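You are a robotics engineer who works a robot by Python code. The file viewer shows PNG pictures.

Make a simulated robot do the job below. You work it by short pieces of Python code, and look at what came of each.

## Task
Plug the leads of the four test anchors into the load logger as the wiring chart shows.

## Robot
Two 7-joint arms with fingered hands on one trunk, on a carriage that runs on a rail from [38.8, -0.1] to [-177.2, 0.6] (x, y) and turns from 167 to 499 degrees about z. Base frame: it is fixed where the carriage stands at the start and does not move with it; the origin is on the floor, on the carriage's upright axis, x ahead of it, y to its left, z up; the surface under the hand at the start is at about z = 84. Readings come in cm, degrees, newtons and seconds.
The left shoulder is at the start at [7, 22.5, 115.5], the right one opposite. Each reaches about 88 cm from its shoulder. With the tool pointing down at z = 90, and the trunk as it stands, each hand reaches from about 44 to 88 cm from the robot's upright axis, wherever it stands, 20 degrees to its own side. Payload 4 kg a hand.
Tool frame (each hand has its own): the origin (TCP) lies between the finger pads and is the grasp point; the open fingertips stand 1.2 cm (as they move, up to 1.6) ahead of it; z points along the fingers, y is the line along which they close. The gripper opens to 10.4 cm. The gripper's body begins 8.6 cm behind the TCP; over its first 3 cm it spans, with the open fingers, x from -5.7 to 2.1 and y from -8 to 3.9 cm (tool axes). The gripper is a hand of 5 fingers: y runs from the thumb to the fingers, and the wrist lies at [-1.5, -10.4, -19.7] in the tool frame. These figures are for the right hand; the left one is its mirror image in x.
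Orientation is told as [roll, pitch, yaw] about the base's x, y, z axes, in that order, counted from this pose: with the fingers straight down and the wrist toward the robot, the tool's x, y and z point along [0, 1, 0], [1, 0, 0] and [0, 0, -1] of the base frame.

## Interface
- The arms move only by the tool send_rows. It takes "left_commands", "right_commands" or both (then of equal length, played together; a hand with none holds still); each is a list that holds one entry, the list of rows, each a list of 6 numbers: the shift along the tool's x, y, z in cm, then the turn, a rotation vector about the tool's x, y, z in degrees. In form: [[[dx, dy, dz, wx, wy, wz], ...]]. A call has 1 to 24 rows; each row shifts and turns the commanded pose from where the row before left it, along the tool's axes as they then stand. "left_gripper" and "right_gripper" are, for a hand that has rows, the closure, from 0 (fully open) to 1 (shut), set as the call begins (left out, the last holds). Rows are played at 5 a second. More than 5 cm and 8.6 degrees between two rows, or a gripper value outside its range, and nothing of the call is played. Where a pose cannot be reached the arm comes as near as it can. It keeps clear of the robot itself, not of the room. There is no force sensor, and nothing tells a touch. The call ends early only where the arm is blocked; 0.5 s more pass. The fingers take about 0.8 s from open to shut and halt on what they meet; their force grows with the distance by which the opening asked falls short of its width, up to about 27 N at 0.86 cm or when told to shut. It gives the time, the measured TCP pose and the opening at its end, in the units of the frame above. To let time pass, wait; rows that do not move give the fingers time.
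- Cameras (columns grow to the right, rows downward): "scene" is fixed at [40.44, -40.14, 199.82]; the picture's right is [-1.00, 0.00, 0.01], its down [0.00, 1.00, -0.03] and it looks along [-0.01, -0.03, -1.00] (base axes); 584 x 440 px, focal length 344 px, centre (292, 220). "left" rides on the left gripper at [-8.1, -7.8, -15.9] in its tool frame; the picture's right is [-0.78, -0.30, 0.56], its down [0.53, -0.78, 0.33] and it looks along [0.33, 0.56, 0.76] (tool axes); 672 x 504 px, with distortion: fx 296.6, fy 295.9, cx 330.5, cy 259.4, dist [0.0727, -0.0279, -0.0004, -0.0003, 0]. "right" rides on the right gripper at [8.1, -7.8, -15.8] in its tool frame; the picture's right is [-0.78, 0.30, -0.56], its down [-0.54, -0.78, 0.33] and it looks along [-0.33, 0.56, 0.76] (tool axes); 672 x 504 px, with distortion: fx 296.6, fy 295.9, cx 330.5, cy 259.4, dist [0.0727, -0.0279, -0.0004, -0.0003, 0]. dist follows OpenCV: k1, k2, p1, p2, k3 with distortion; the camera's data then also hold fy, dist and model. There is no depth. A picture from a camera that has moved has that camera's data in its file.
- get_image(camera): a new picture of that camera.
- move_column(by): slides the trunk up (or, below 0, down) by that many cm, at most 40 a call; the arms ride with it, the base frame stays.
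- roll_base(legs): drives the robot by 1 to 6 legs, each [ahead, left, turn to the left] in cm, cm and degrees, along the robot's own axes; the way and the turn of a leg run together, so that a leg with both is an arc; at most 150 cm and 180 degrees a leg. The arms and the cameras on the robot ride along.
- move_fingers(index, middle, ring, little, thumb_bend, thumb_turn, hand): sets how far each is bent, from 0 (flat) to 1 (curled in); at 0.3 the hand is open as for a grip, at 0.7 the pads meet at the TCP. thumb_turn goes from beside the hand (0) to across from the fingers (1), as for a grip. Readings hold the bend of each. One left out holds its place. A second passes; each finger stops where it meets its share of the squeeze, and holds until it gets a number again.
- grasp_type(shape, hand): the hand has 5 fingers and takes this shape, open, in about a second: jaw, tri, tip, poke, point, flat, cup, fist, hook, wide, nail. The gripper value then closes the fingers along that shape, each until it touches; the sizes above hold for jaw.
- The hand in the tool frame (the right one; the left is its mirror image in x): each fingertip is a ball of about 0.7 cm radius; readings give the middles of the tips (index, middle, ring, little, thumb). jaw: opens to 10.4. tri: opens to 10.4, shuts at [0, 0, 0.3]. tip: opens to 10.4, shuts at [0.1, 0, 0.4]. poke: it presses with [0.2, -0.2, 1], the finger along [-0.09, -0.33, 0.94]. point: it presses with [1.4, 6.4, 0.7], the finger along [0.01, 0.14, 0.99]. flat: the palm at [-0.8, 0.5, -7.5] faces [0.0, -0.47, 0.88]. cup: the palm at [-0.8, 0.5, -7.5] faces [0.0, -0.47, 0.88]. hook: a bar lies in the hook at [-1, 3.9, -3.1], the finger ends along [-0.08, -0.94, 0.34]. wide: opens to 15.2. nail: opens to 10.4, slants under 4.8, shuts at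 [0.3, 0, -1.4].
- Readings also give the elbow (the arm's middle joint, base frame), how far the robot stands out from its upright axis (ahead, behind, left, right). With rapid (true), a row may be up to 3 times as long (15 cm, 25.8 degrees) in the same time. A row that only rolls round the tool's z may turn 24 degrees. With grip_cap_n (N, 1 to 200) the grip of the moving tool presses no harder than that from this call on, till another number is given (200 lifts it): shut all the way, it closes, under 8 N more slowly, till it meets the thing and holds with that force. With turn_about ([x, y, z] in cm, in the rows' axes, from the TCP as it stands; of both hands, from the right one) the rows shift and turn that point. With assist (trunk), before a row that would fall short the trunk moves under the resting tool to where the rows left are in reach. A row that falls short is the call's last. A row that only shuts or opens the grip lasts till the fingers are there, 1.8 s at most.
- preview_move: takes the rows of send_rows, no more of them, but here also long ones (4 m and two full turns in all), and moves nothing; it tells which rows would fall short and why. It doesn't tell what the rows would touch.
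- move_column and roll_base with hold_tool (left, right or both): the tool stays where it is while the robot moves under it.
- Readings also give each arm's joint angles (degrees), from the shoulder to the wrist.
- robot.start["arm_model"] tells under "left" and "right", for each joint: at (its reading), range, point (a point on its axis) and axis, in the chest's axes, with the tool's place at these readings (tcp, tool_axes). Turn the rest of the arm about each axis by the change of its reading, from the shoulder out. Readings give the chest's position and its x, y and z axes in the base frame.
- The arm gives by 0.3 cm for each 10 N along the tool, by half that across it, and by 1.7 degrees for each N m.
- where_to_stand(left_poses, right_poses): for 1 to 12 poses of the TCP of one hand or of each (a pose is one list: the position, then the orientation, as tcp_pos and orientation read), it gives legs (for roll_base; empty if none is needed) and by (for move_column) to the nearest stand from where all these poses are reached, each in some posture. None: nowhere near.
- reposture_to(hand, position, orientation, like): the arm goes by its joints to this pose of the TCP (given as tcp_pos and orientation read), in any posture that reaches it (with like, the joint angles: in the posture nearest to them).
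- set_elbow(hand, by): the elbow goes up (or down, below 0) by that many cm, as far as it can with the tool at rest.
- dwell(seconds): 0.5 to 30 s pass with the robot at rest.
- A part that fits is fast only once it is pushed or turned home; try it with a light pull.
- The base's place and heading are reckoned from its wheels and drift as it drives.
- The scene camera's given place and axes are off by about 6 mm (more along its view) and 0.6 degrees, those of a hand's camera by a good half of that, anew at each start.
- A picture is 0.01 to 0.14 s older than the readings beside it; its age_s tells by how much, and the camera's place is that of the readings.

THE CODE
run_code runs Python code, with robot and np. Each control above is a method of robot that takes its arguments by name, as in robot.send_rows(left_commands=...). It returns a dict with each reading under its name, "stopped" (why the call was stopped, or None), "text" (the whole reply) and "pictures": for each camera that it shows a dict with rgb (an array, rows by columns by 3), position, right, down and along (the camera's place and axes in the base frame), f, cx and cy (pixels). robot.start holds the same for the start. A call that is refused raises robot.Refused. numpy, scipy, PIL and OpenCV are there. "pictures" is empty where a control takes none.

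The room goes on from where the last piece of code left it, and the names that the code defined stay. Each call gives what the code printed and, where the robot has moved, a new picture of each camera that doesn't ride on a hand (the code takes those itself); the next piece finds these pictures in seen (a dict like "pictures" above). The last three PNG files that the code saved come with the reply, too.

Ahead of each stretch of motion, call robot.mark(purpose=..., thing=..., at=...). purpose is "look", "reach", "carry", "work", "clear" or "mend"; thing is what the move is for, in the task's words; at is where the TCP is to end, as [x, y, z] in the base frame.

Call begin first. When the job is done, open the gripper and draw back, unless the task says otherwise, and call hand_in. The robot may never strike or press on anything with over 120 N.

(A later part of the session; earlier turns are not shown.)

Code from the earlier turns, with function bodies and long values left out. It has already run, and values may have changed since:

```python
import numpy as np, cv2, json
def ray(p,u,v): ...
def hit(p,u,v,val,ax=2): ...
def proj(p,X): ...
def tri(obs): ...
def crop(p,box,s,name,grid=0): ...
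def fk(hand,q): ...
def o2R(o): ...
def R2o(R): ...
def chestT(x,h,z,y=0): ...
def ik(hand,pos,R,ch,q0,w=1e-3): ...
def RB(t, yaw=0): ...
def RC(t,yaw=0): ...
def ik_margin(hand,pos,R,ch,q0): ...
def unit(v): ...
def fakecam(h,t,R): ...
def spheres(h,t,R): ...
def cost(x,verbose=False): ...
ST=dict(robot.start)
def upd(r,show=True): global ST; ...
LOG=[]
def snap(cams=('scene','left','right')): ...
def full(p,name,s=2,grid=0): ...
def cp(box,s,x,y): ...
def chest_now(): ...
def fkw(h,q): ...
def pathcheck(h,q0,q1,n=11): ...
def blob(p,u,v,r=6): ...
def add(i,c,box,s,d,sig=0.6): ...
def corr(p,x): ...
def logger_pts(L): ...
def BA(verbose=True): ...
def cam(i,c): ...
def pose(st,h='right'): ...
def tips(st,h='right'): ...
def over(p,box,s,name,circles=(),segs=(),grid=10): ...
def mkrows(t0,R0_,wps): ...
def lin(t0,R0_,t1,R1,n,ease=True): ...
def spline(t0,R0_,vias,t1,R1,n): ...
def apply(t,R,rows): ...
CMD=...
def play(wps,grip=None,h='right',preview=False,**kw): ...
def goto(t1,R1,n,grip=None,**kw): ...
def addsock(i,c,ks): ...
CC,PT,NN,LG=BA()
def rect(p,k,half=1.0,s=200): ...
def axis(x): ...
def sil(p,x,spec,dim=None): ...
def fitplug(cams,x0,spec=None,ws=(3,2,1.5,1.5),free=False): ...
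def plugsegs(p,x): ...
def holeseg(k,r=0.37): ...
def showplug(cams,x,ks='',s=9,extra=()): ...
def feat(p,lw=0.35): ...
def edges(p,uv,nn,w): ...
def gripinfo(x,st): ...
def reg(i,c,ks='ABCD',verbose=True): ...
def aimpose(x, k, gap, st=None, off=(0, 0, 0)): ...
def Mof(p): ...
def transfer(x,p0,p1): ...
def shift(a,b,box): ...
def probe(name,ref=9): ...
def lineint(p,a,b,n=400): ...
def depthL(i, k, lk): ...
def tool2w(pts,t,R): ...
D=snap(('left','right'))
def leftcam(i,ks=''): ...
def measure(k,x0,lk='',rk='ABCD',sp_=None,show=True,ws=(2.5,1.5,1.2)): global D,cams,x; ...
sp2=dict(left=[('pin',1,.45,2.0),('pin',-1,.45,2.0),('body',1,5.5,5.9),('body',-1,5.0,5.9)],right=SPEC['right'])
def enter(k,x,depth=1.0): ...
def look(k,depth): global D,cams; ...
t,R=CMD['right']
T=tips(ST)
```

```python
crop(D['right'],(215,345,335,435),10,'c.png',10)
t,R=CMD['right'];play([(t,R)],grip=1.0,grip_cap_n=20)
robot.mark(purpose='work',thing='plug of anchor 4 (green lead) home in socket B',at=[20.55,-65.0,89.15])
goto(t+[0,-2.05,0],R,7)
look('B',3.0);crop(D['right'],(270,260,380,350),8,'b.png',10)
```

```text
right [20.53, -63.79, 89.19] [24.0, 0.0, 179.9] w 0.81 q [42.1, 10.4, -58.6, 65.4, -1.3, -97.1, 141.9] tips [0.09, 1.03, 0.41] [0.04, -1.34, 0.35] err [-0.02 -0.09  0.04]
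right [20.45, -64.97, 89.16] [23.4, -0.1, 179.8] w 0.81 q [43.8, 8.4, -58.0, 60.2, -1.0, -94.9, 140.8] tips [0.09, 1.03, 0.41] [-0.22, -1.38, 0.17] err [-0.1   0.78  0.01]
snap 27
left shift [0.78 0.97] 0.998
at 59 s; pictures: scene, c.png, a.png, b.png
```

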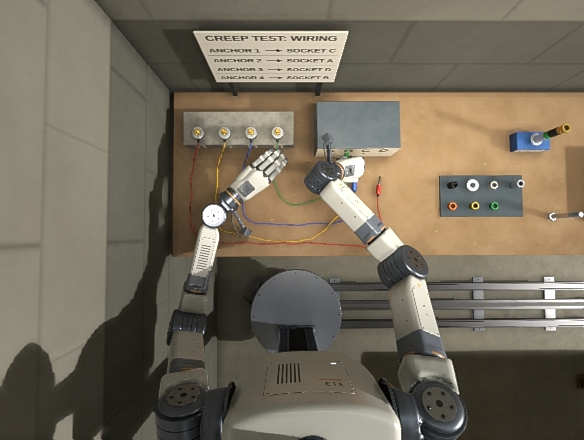

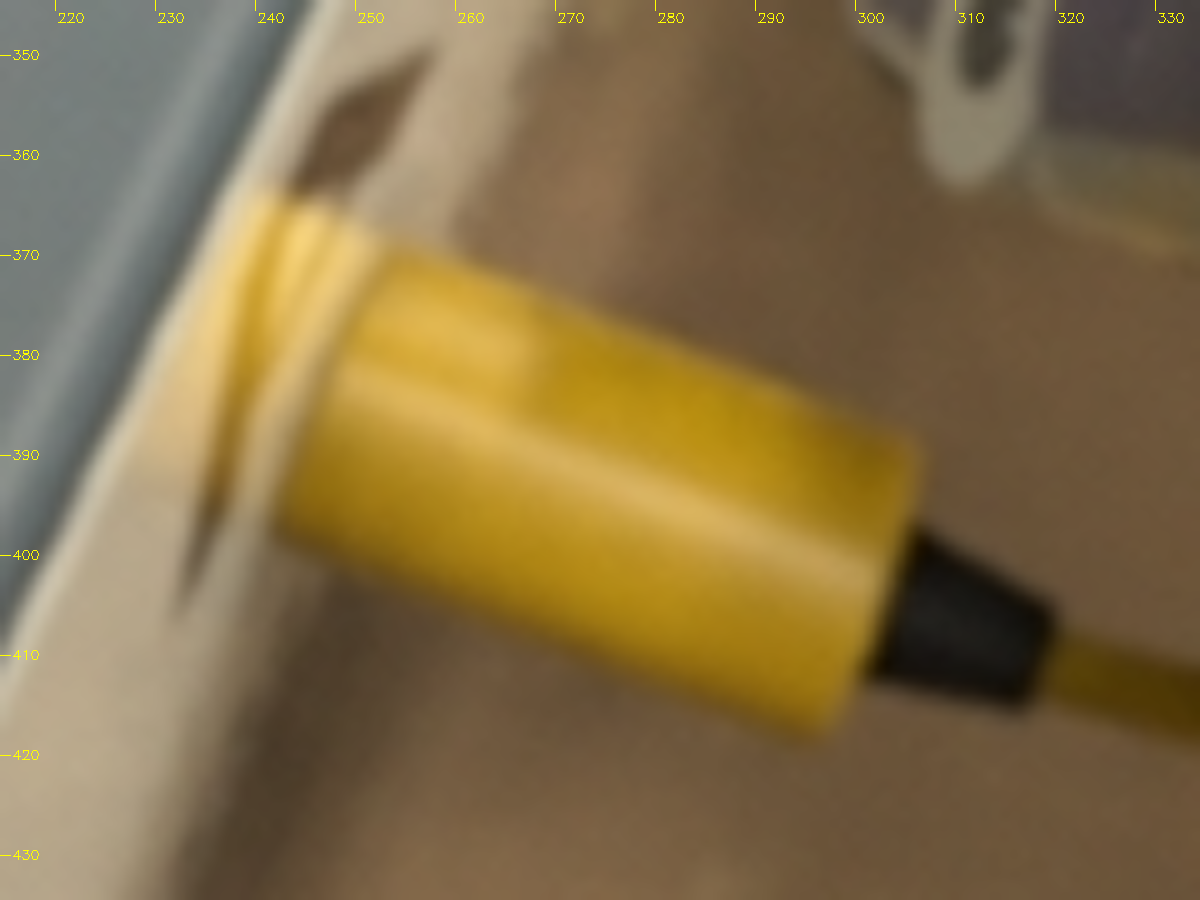

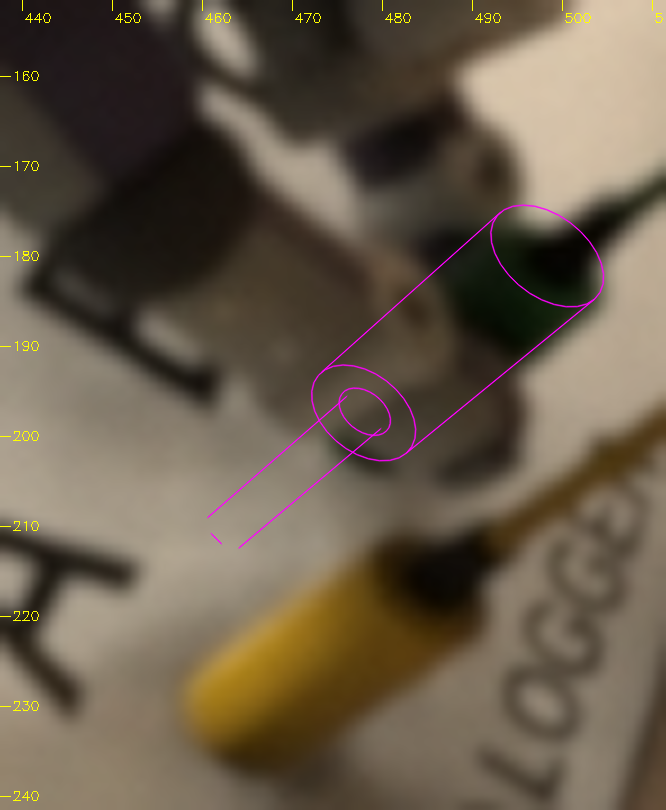

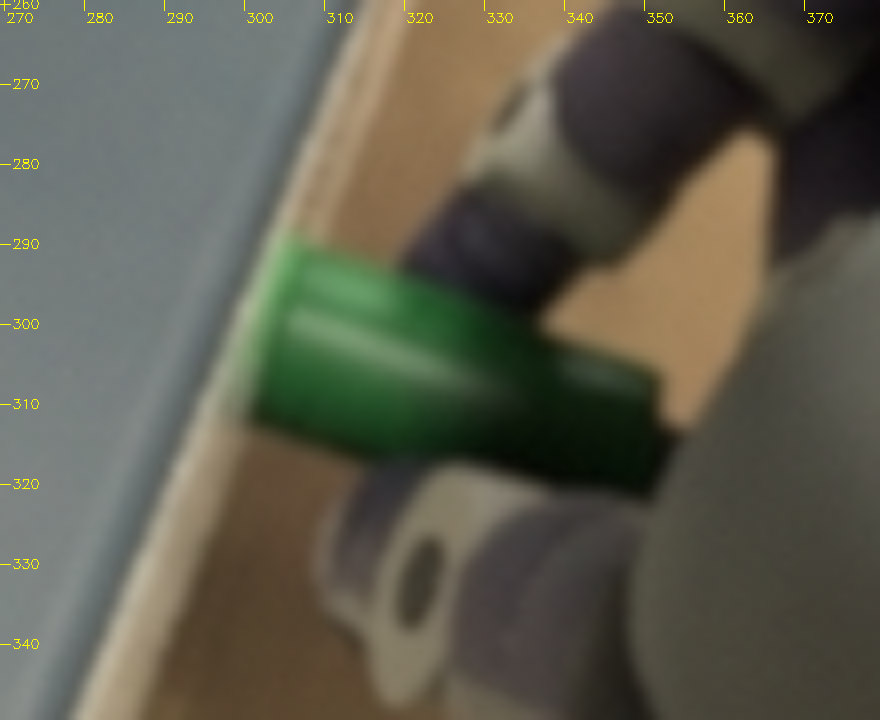

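```python
t,R=CMD['right'];goto(t+[0,1.35,0],R,4)
look('B',3.0);crop(D['right'],(270,260,380,350),8,'b.png',10)
crop(LOG[17]['right'],(350,170,470,260),8,'c.png',10)
```

```text
right [20.51, -64.61, 89.11] [24.0, -0.1, -180.1] w 0.8 q [42.8, 9.5, -57.9, 63.2, -1.7, -95.9, 141.1] tips [0.09, 1.03, 0.41] [0.11, -1.32, 0.27] err [-0.04 -0.21 -0.04]
snap 28
left shift [-0.29 -0.46] 0.988
at 60 s; pictures: scene, a.png, b.png, c.png
```

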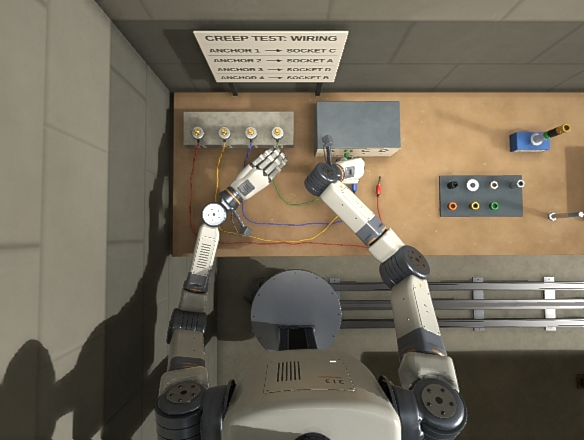

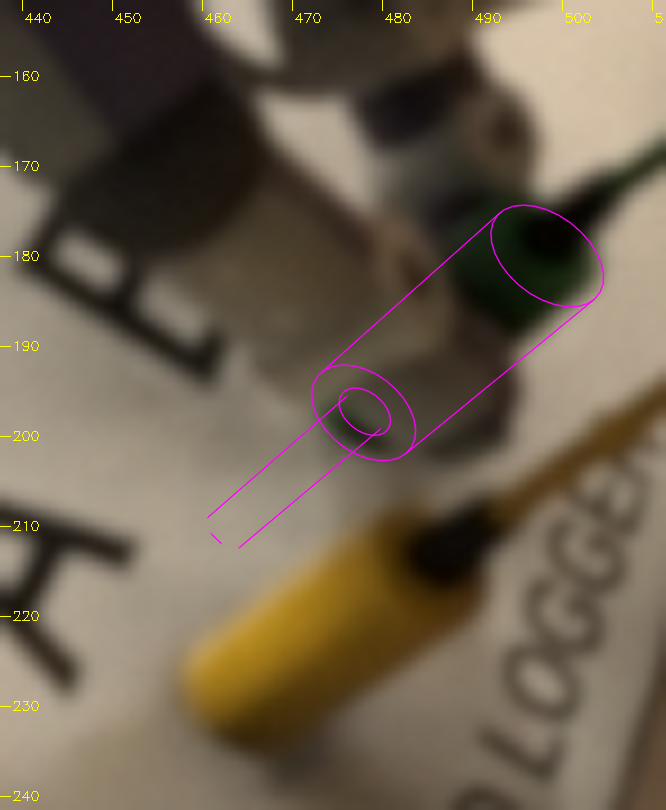

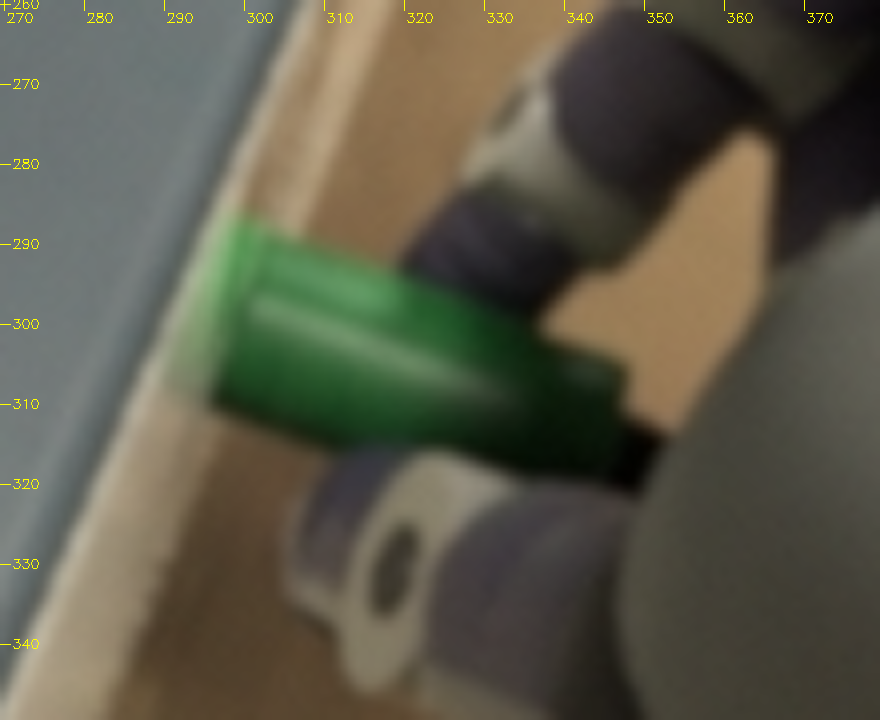

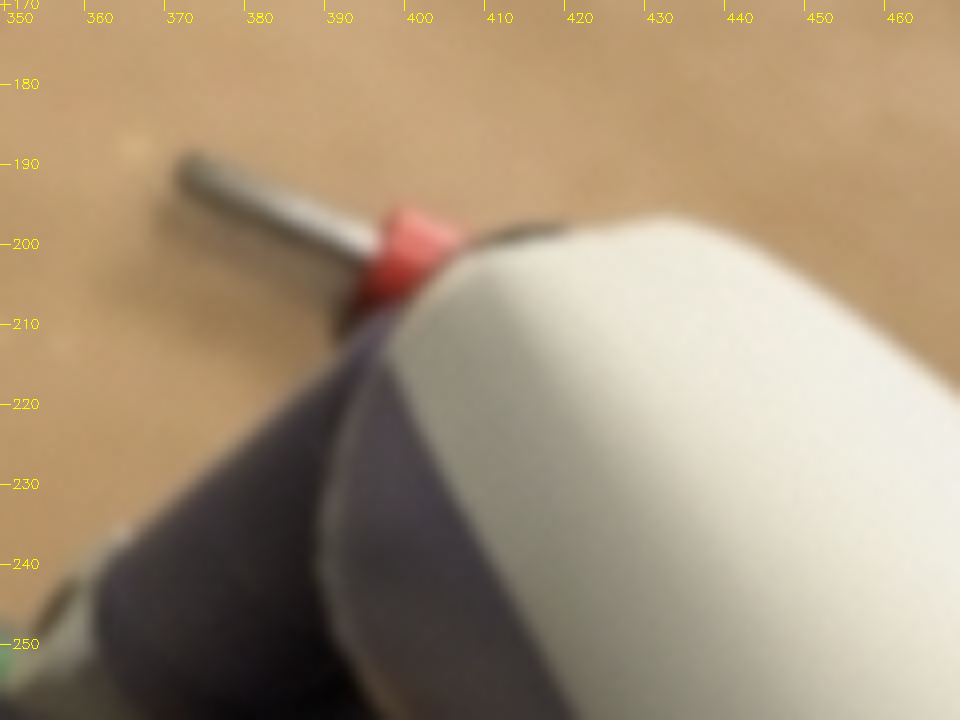

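```python
p17=reg(17,'right','ACD',False);print(hit(p17,*cp((350,170),8,177,167),84.62),hit(p17,*cp((350,170),8,375,248),84.62))
robot.mark(purpose='clear',thing='plug of anchor 4 (green lead)',at=[20.4,-63.6,92])
t,R=CMD['right'];play([(t,R),(t,R)],grip=0.70)
robot.mark(purpose='reach',thing='plug of anchor 1 (red lead)',at=[9.3,-55.2,85.15])
play(spline(t,R,[[20.4,-63.8,91.4],[16.5,-60.5,93.0],[10.6,-56.2,90.5]],np.array([9.3,-55.2,87.2]),RB(25,-6.5),13))
D=snap(('left','right'));i=len(LOG)-1;T=tips(ST);cams=dict(left=leftcam(i,'CD'),right=reg(i,'right','D'))
xp=np.r_[8.72,-59.97,84.62,-6.5,0]
over(cams['right'],(220,230,400,390),7,'b.png',[(T[0],.7),(T[4],.7)],plugsegs(cams['right'],xp));full(D['right'],'a.png');full(D['left'],'c.png')
```

```text
[  8.73 -59.96  84.62] [  8.93 -57.02  84.62]
right [20.55, -64.36, 89.25] [24.0, 0.0, 180.1] w 3.12 q [42.6, 9.5, -57.9, 63.5, -1.7, -96.1, 141.2] tips [-0.03, 2.29, 0.42] [-0.02, -2.46, 0.33] err [0.   0.04 0.1 ]
right [9.23, -55.33, 87.25] [24.9, -0.2, 173.8] w 3.12 q [29.2, 28.6, -55.0, 87.5, -0.6, -101.0, 147.8] tips [-0.03, 2.29, 0.42] [-0.02, -2.46, 0.33] err [-0.07 -0.13  0.05]
snap 29
left shift [-0.12  0.04] 0.998 C 0.07 0.05 D -0.03 0.1 
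right D 1.47 0.38 con 136 |
at 65 s; pictures: scene, b.png, a.png, c.png
```

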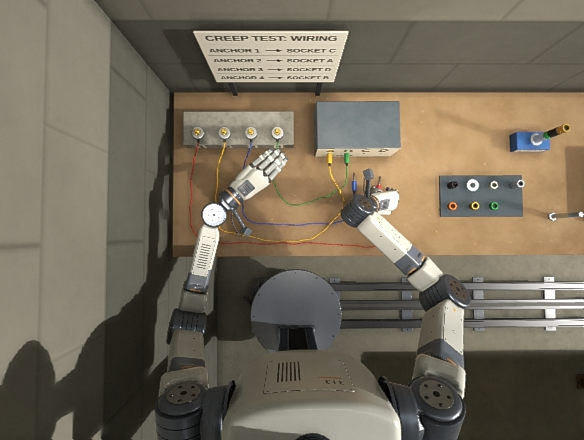

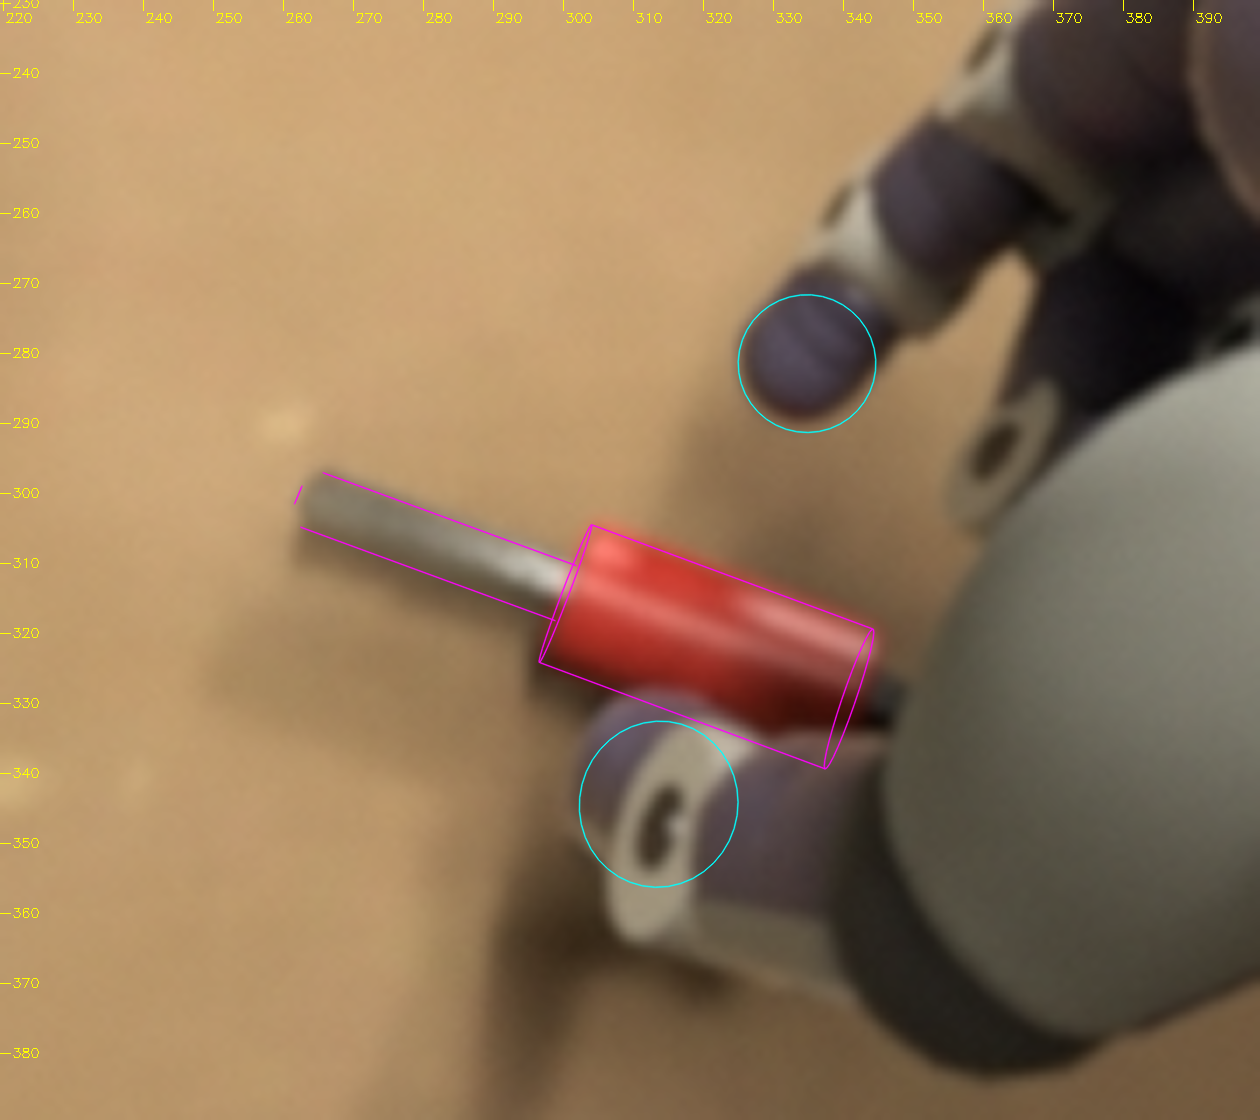

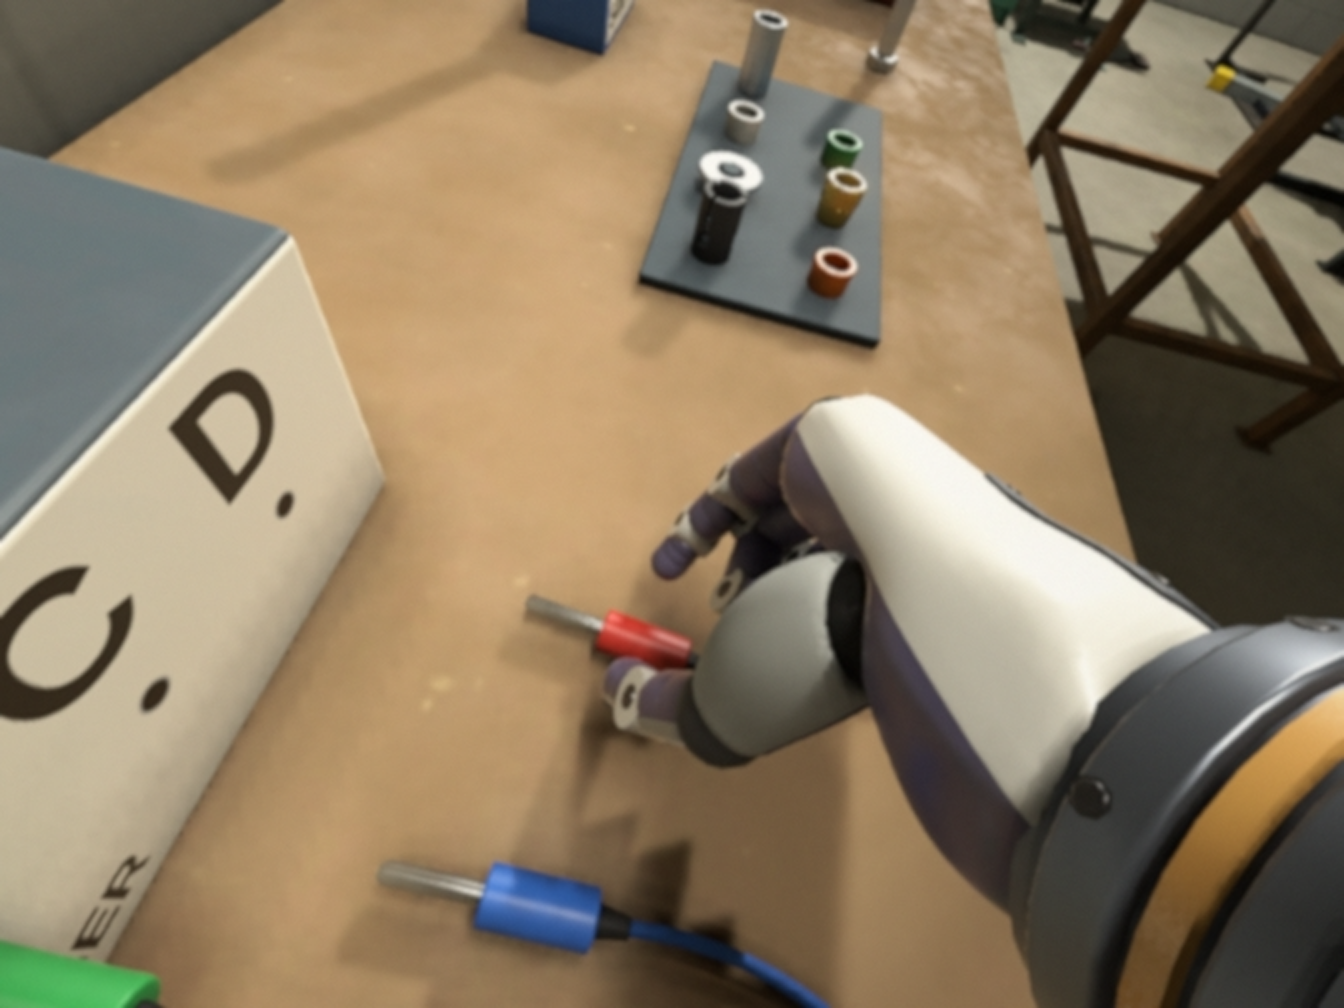

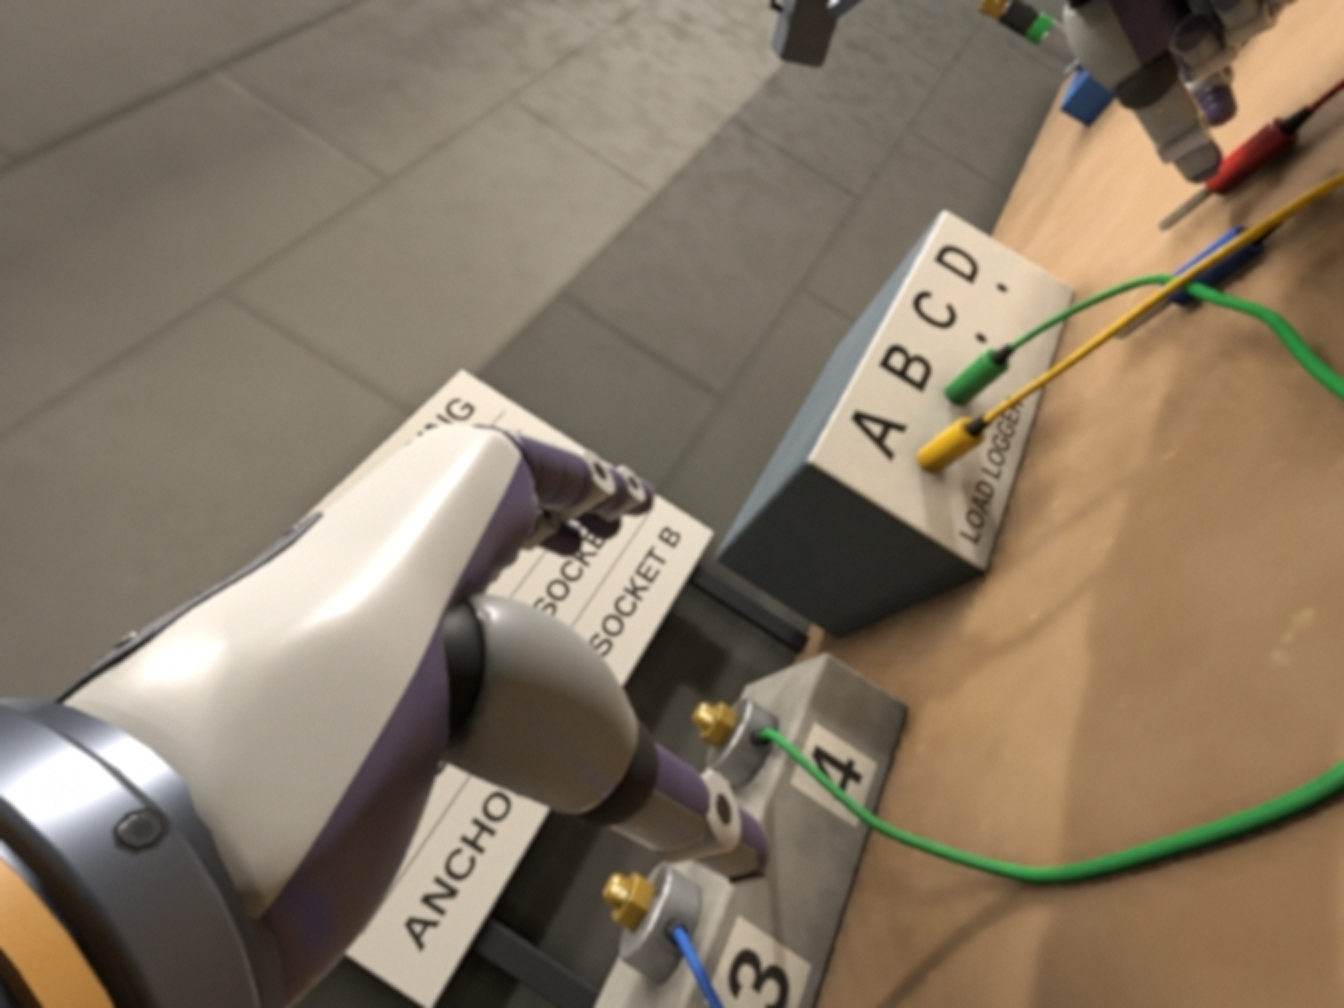

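```python
goto([9.35,-55.2,85.15],RB(25,-6.5),4)
goto([9.35,-55.2,85.15],RB(25,-6.5),1,grip=1.0,grip_cap_n=20)
D=snap(('left','right'));crop(D['right'],(220,230,400,390),6,'c.png',10)
assert ST['right_gripper_width']>0.6
robot.mark(purpose='carry',thing='plug of anchor 1 (red lead) to socket C',at=[15.0,-60.45,89.45])
t,R=CMD['right'];w1=lin(t,R,t+[0,0,1.6],R,2,False)
play(w1+spline(w1[-1][0],R,[[11.0,-56.4,88.8]],np.array([15.05,-60.45,89.45]),RB(24,-1),9))
D=snap(('left','right'));i=len(LOG)-1;cams=dict(left=leftcam(i,'C'),right=reg(i,'right','CD'))
xp=np.r_[PT['C']+[0,1.5,0],0,0];showplug(cams,xp,'C')
```

```text
right [9.3, -55.3, 85.33] [24.9, -0.2, 173.8] w 3.14 q [28.4, 27.3, -55.3, 83.9, -1.8, -98.1, 148.5] tips [-0.03, 2.29, 0.42] [-0.02, -2.46, 0.33] err [-0.05 -0.1   0.18]
right [9.3, -55.3, 85.26] [24.9, -0.1, 173.8] w 1.26 q [28.4, 27.3, -55.2, 84.0, -1.7, -98.1, 148.6] tips [0.03, 1.31, 0.56] [0.05, -1.78, 0.23] err [-0.05 -0.1   0.11]
snap 30
right [15.1, -60.55, 89.46] [24.2, -0.2, 179.2] w 0.92 q [36.8, 20.0, -56.6, 78.5, -1.0, -99.7, 141.5] tips [0.11, 1.0, 0.43] [-0.02, -1.47, 0.2] err [ 0.05 -0.1   0.01]
snap 31
left shift [-0.01 -0.15] 0.999 C 0.06 -0.22 
right C 1.58 -0.36 con 76 | right D 1.35 -0.83 con 65 |
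at 69 s; pictures: scene, c.png, a.png, b.png
```

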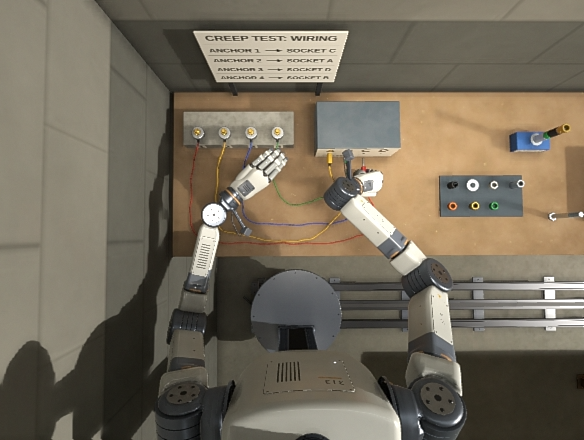

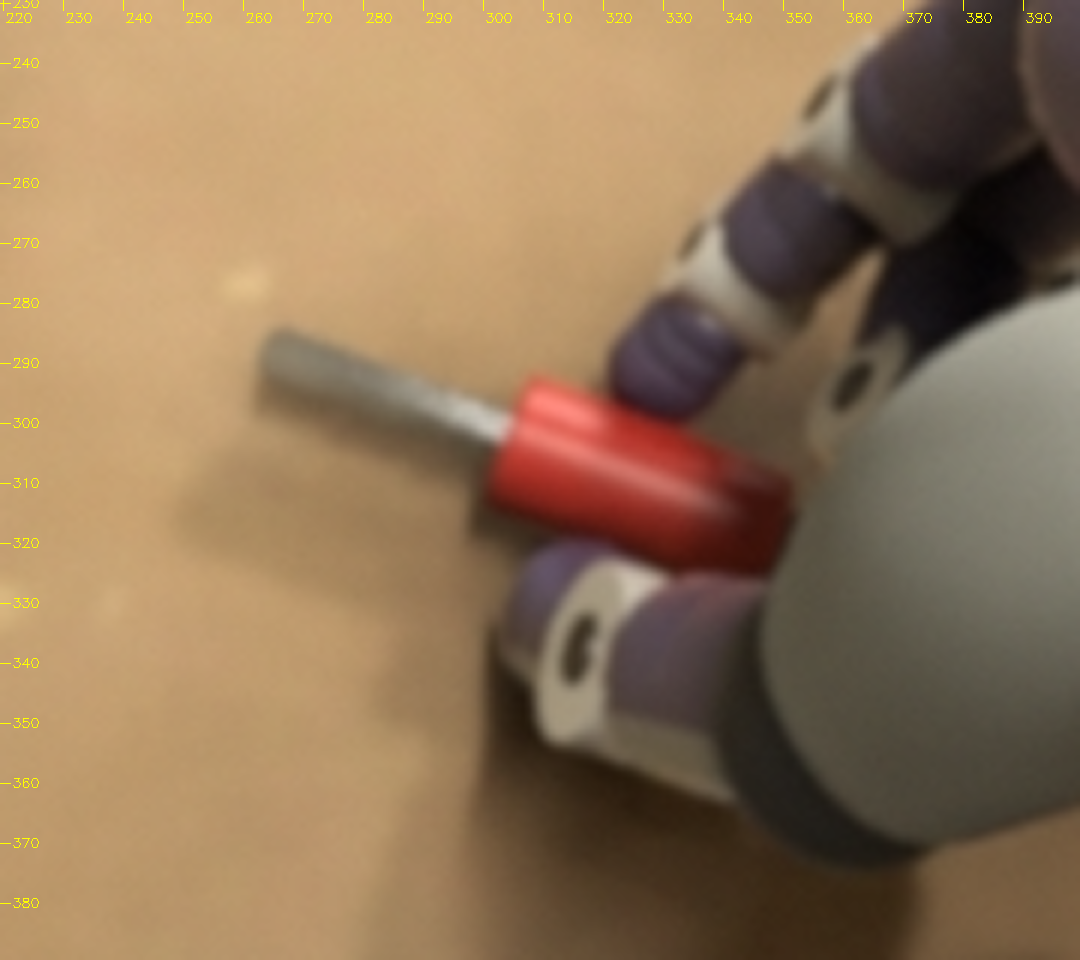

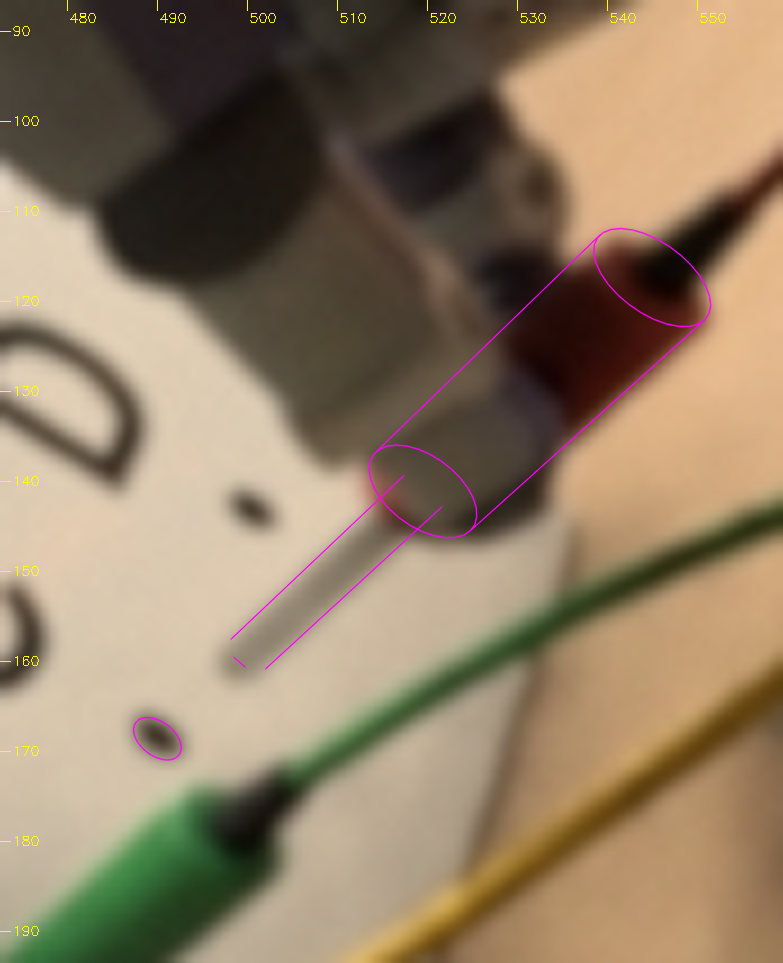

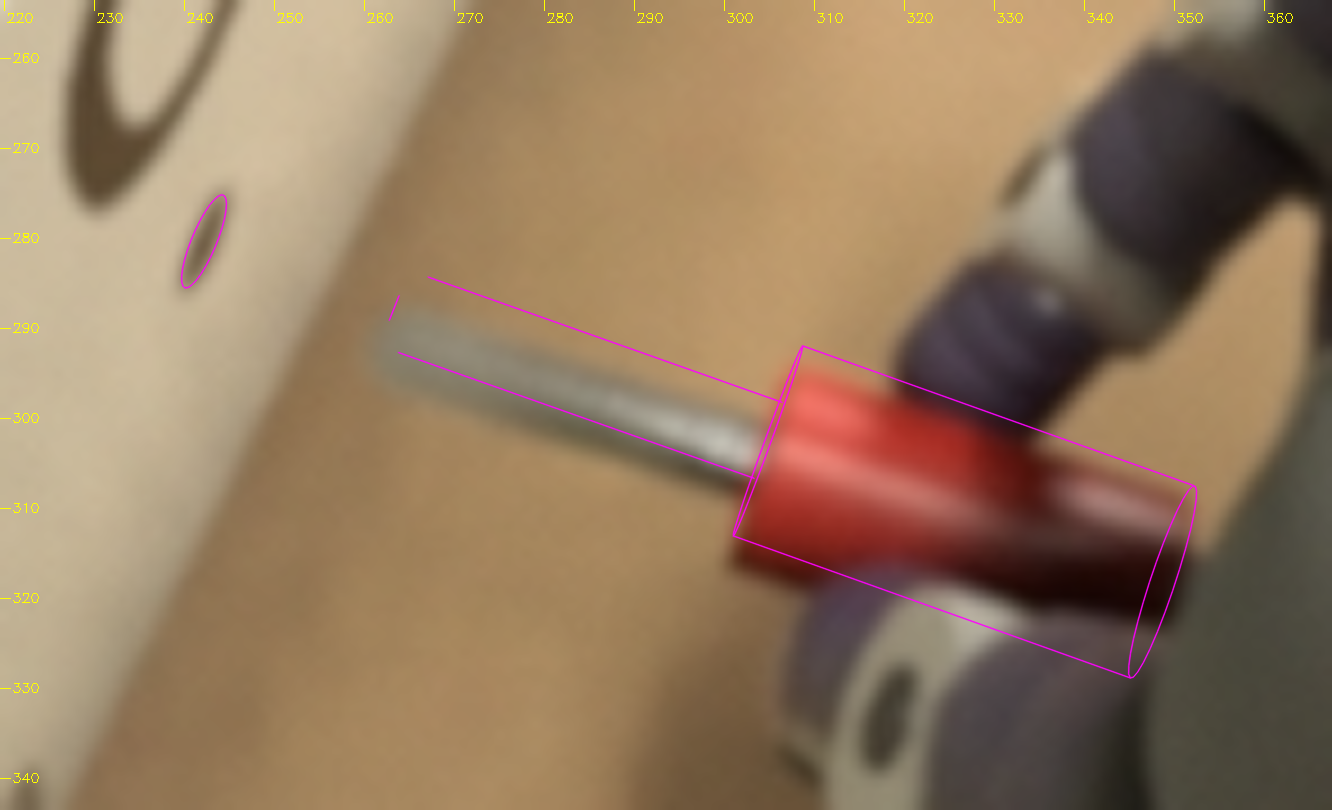

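```python
x,E=fitplug(cams,[*(PT['C']+[0.38,1.5,0.08]),2,0]);gripinfo(x,ST);print(x[:3]-PT['C'])
over(cams['right'],(230,260,360,340),8,'c.png',(),plugsegs(cams['right'],x))
assert np.abs(x[:3]-PT['C']-[0.38,1.5,0.08]).max()<0.2 and abs(x[3]-2)<2 and abs(x[4])<2
t1,R1=aimpose(x,'C',0.35);goto(t1,R1,4)
measure('C',[*(PT['C']+[0,.35,0]),0,0],'','CD',sp2);
```

```text
plug [ 15.26 -65.29  88.86   2.86   1.34   0.28   0.3 ] rms 0.21
along 4.52 offset [-0.94 -0.04  0.36]
along 4.57 offset [1.54 0.09 0.51]
[0.34 1.5  0.08]
right [14.92, -61.67, 89.42] [22.7, -0.2, 176.5] w 0.97 q [38.8, 17.7, -55.4, 73.5, -0.2, -100.3, 141.0] tips [0.11, 1.0, 0.43] [0.19, -1.52, 0.3] err [-0.02 -0.06 -0.06]
snap 32
left shift [-0.09 -0.06] 0.998 
right C 3.27 1.22 con 44 | right D 2.68 0.9 con 33 | 
plug [ 14.53 -66.46  88.81  -4.19  -0.04   0.28   0.3 ] rms 0.17
along 4.53 offset [-0.96  0.07  0.26]
along 4.54 offset [ 1.56 -0.11  0.4 ]
tip - socket [-0.39  0.32  0.03]
at 70 s; pictures: scene, c.png, a.png, b.png
```

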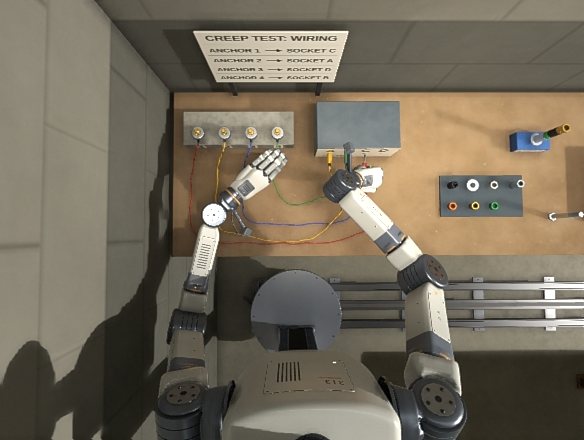

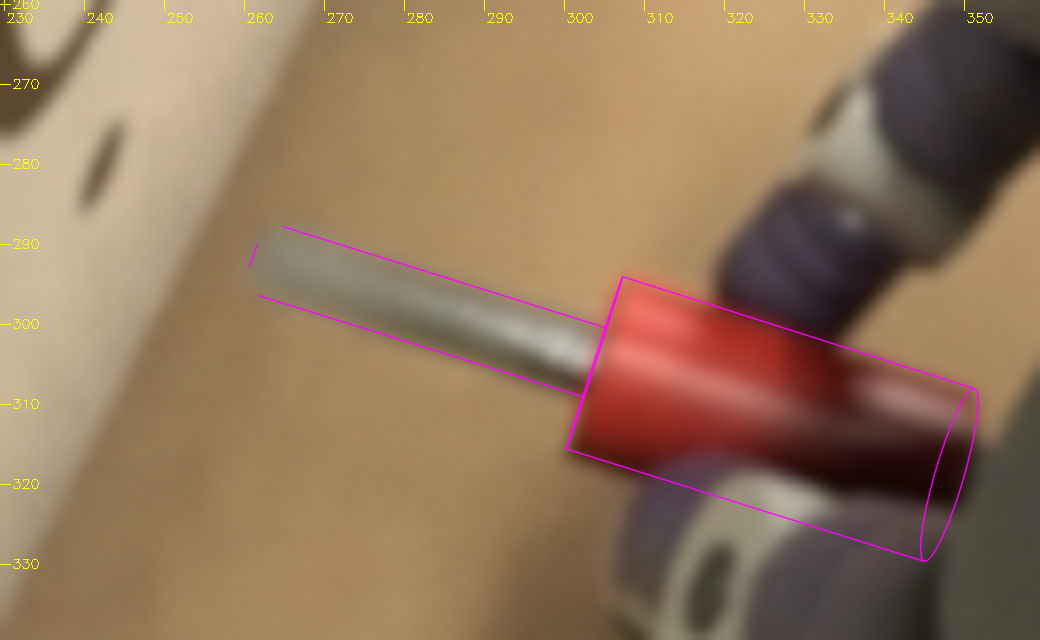

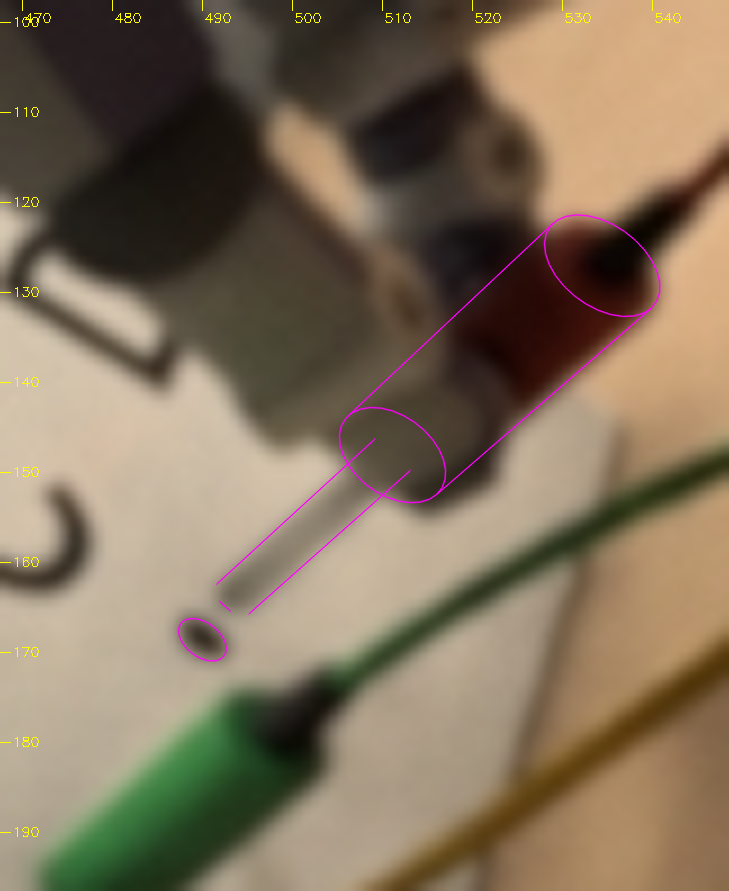

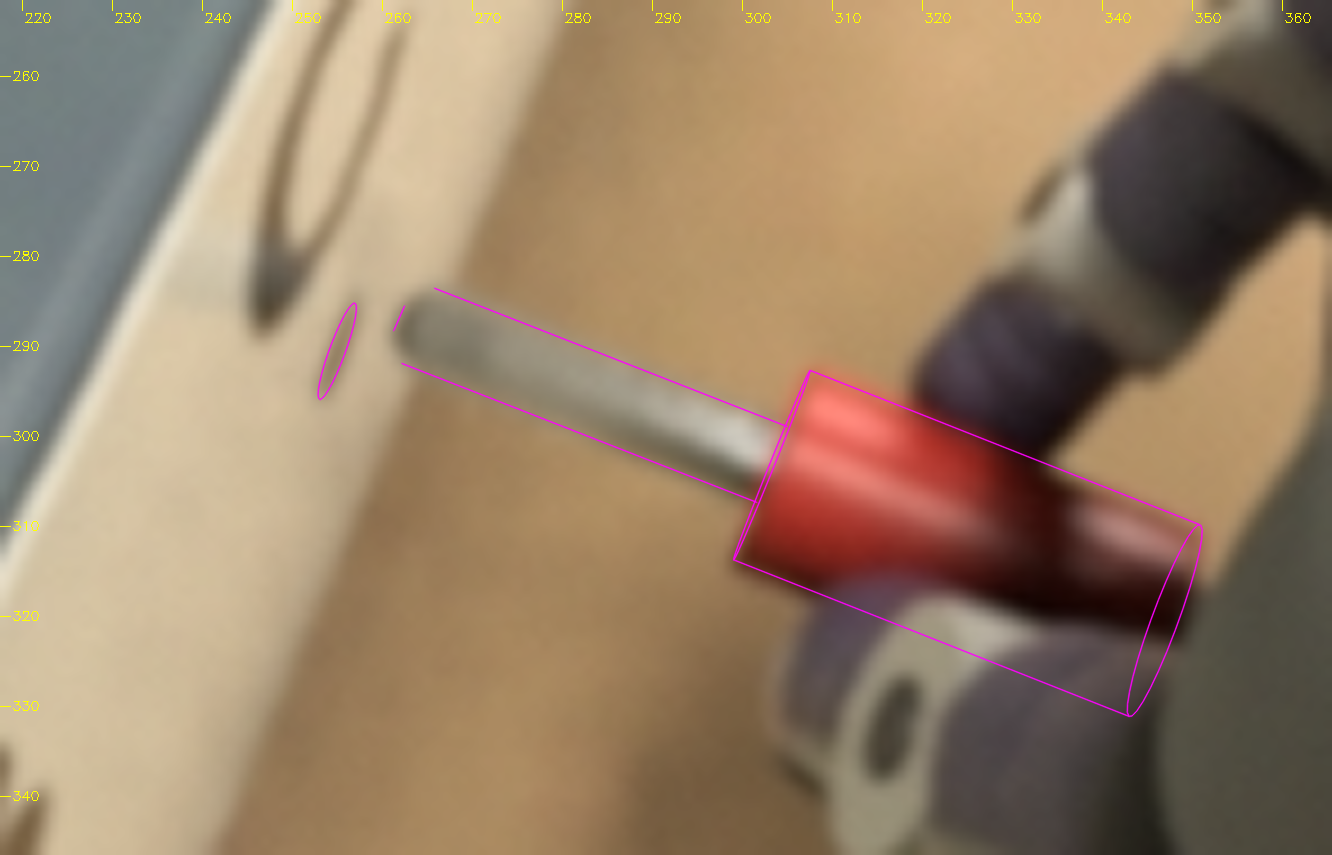

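```python
t1,R1=aimpose(x,'C',0.28);goto(t1,R1,3)
measure('C',[*(PT['C']+[0,.28,0]),0,0],'','CD',sp2);
```

```text
right [15.0, -61.61, 89.42] [22.8, -0.1, -179.3] w 0.97 q [38.2, 19.3, -56.1, 75.6, -0.1, -98.1, 138.6] tips [0.11, 1.0, 0.43] [0.19, -1.52, 0.3] err [ 0.05  0.02 -0.03]
snap 33
left shift [-0.05  0.05] 0.999 
right C 7.73 5.91 con 13 | right D -0.97 0.87 con 40 | 
plug [ 14.93 -66.5   88.76   0.04   0.32   0.28   0.3 ] rms 0.17
along 4.61 offset [-0.93  0.    0.33]
along 4.61 offset [1.59 0.   0.48]
tip - socket [ 0.02  0.29 -0.02]
at 71 s; pictures: scene, a.png, b.png
```

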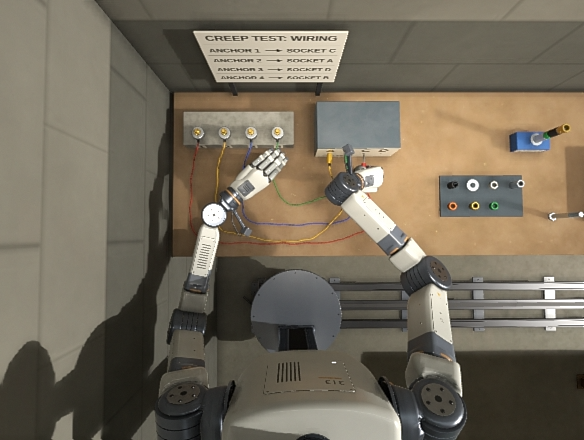

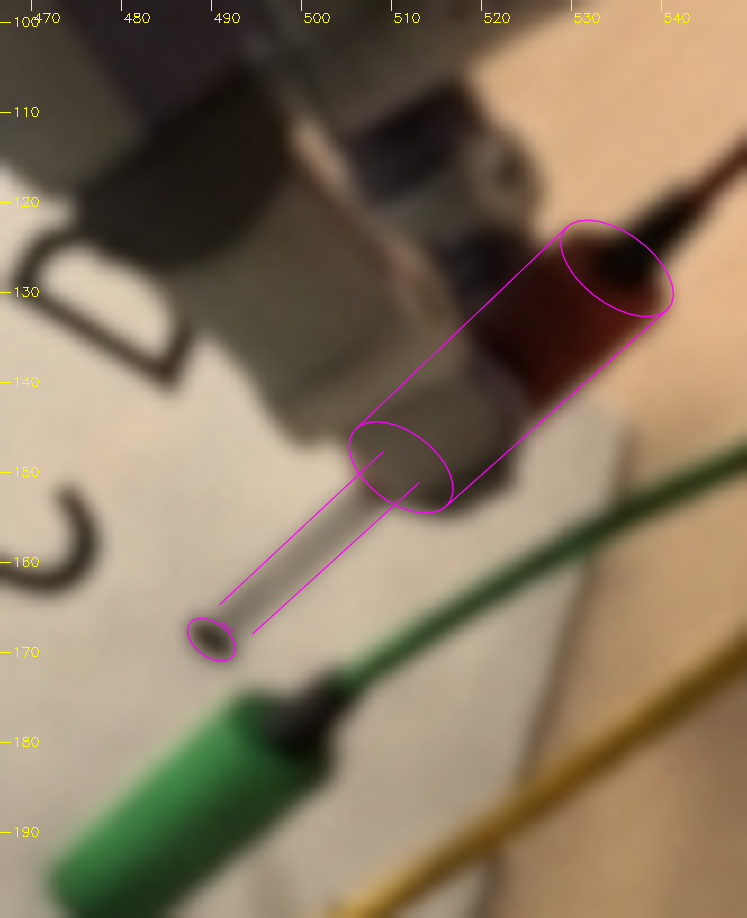

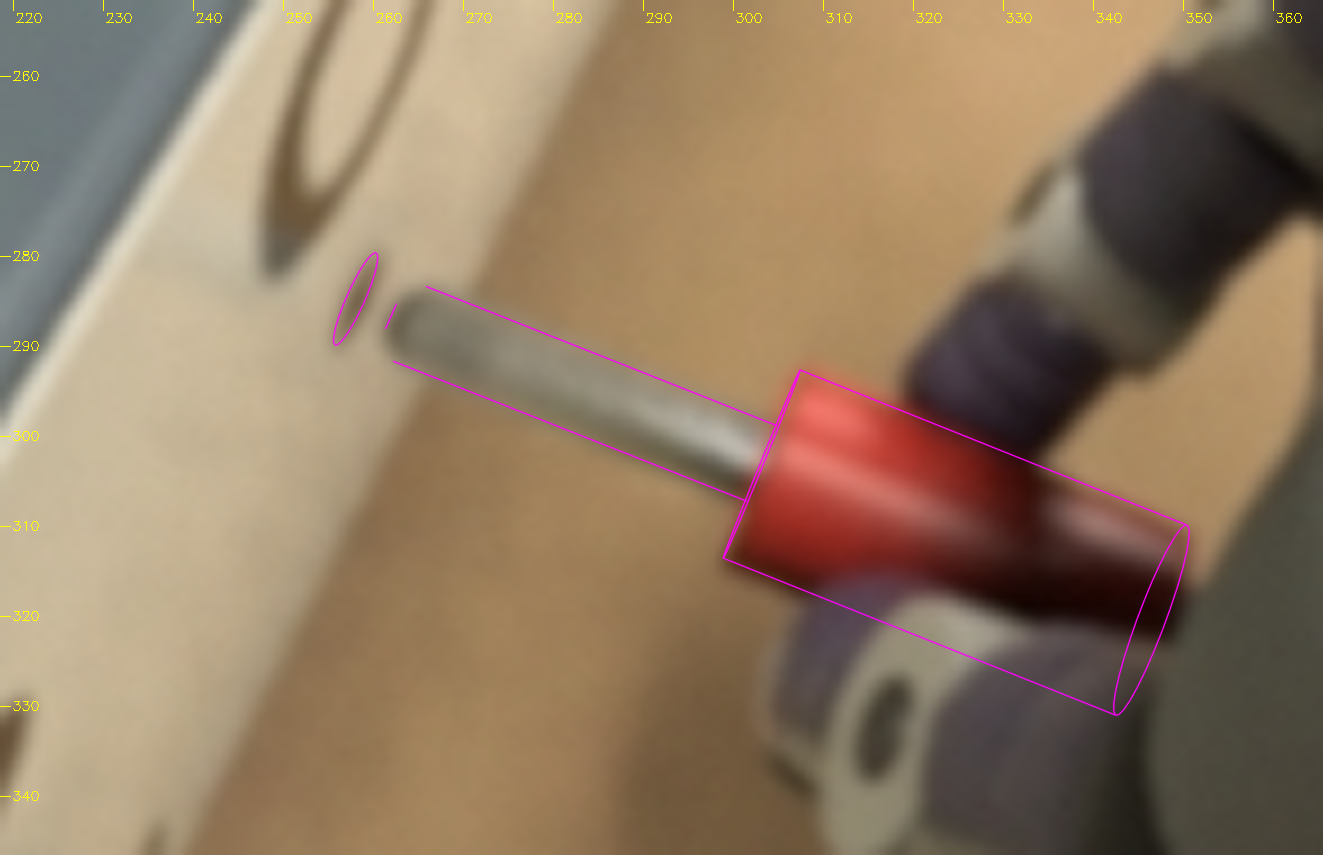

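```python
robot.mark(purpose='work',thing='plug of anchor 1 (red lead) into socket C',at=[14.95,-65.1,89.45])
enter('C',x);look('C',1.0)
```

```text
right [14.87, -63.04, 89.4] [22.8, -0.1, -179.3] w 0.96 q [40.1, 18.5, -57.0, 72.3, 1.0, -96.4, 138.6] tips [0.11, 1.0, 0.43] [0.06, -1.51, 0.27] err [-0.06 -0.12 -0.07]
snap 34
left shift [-0.08 -0.05] 0.998
at 73 s; pictures: scene, a.png, b.png
```

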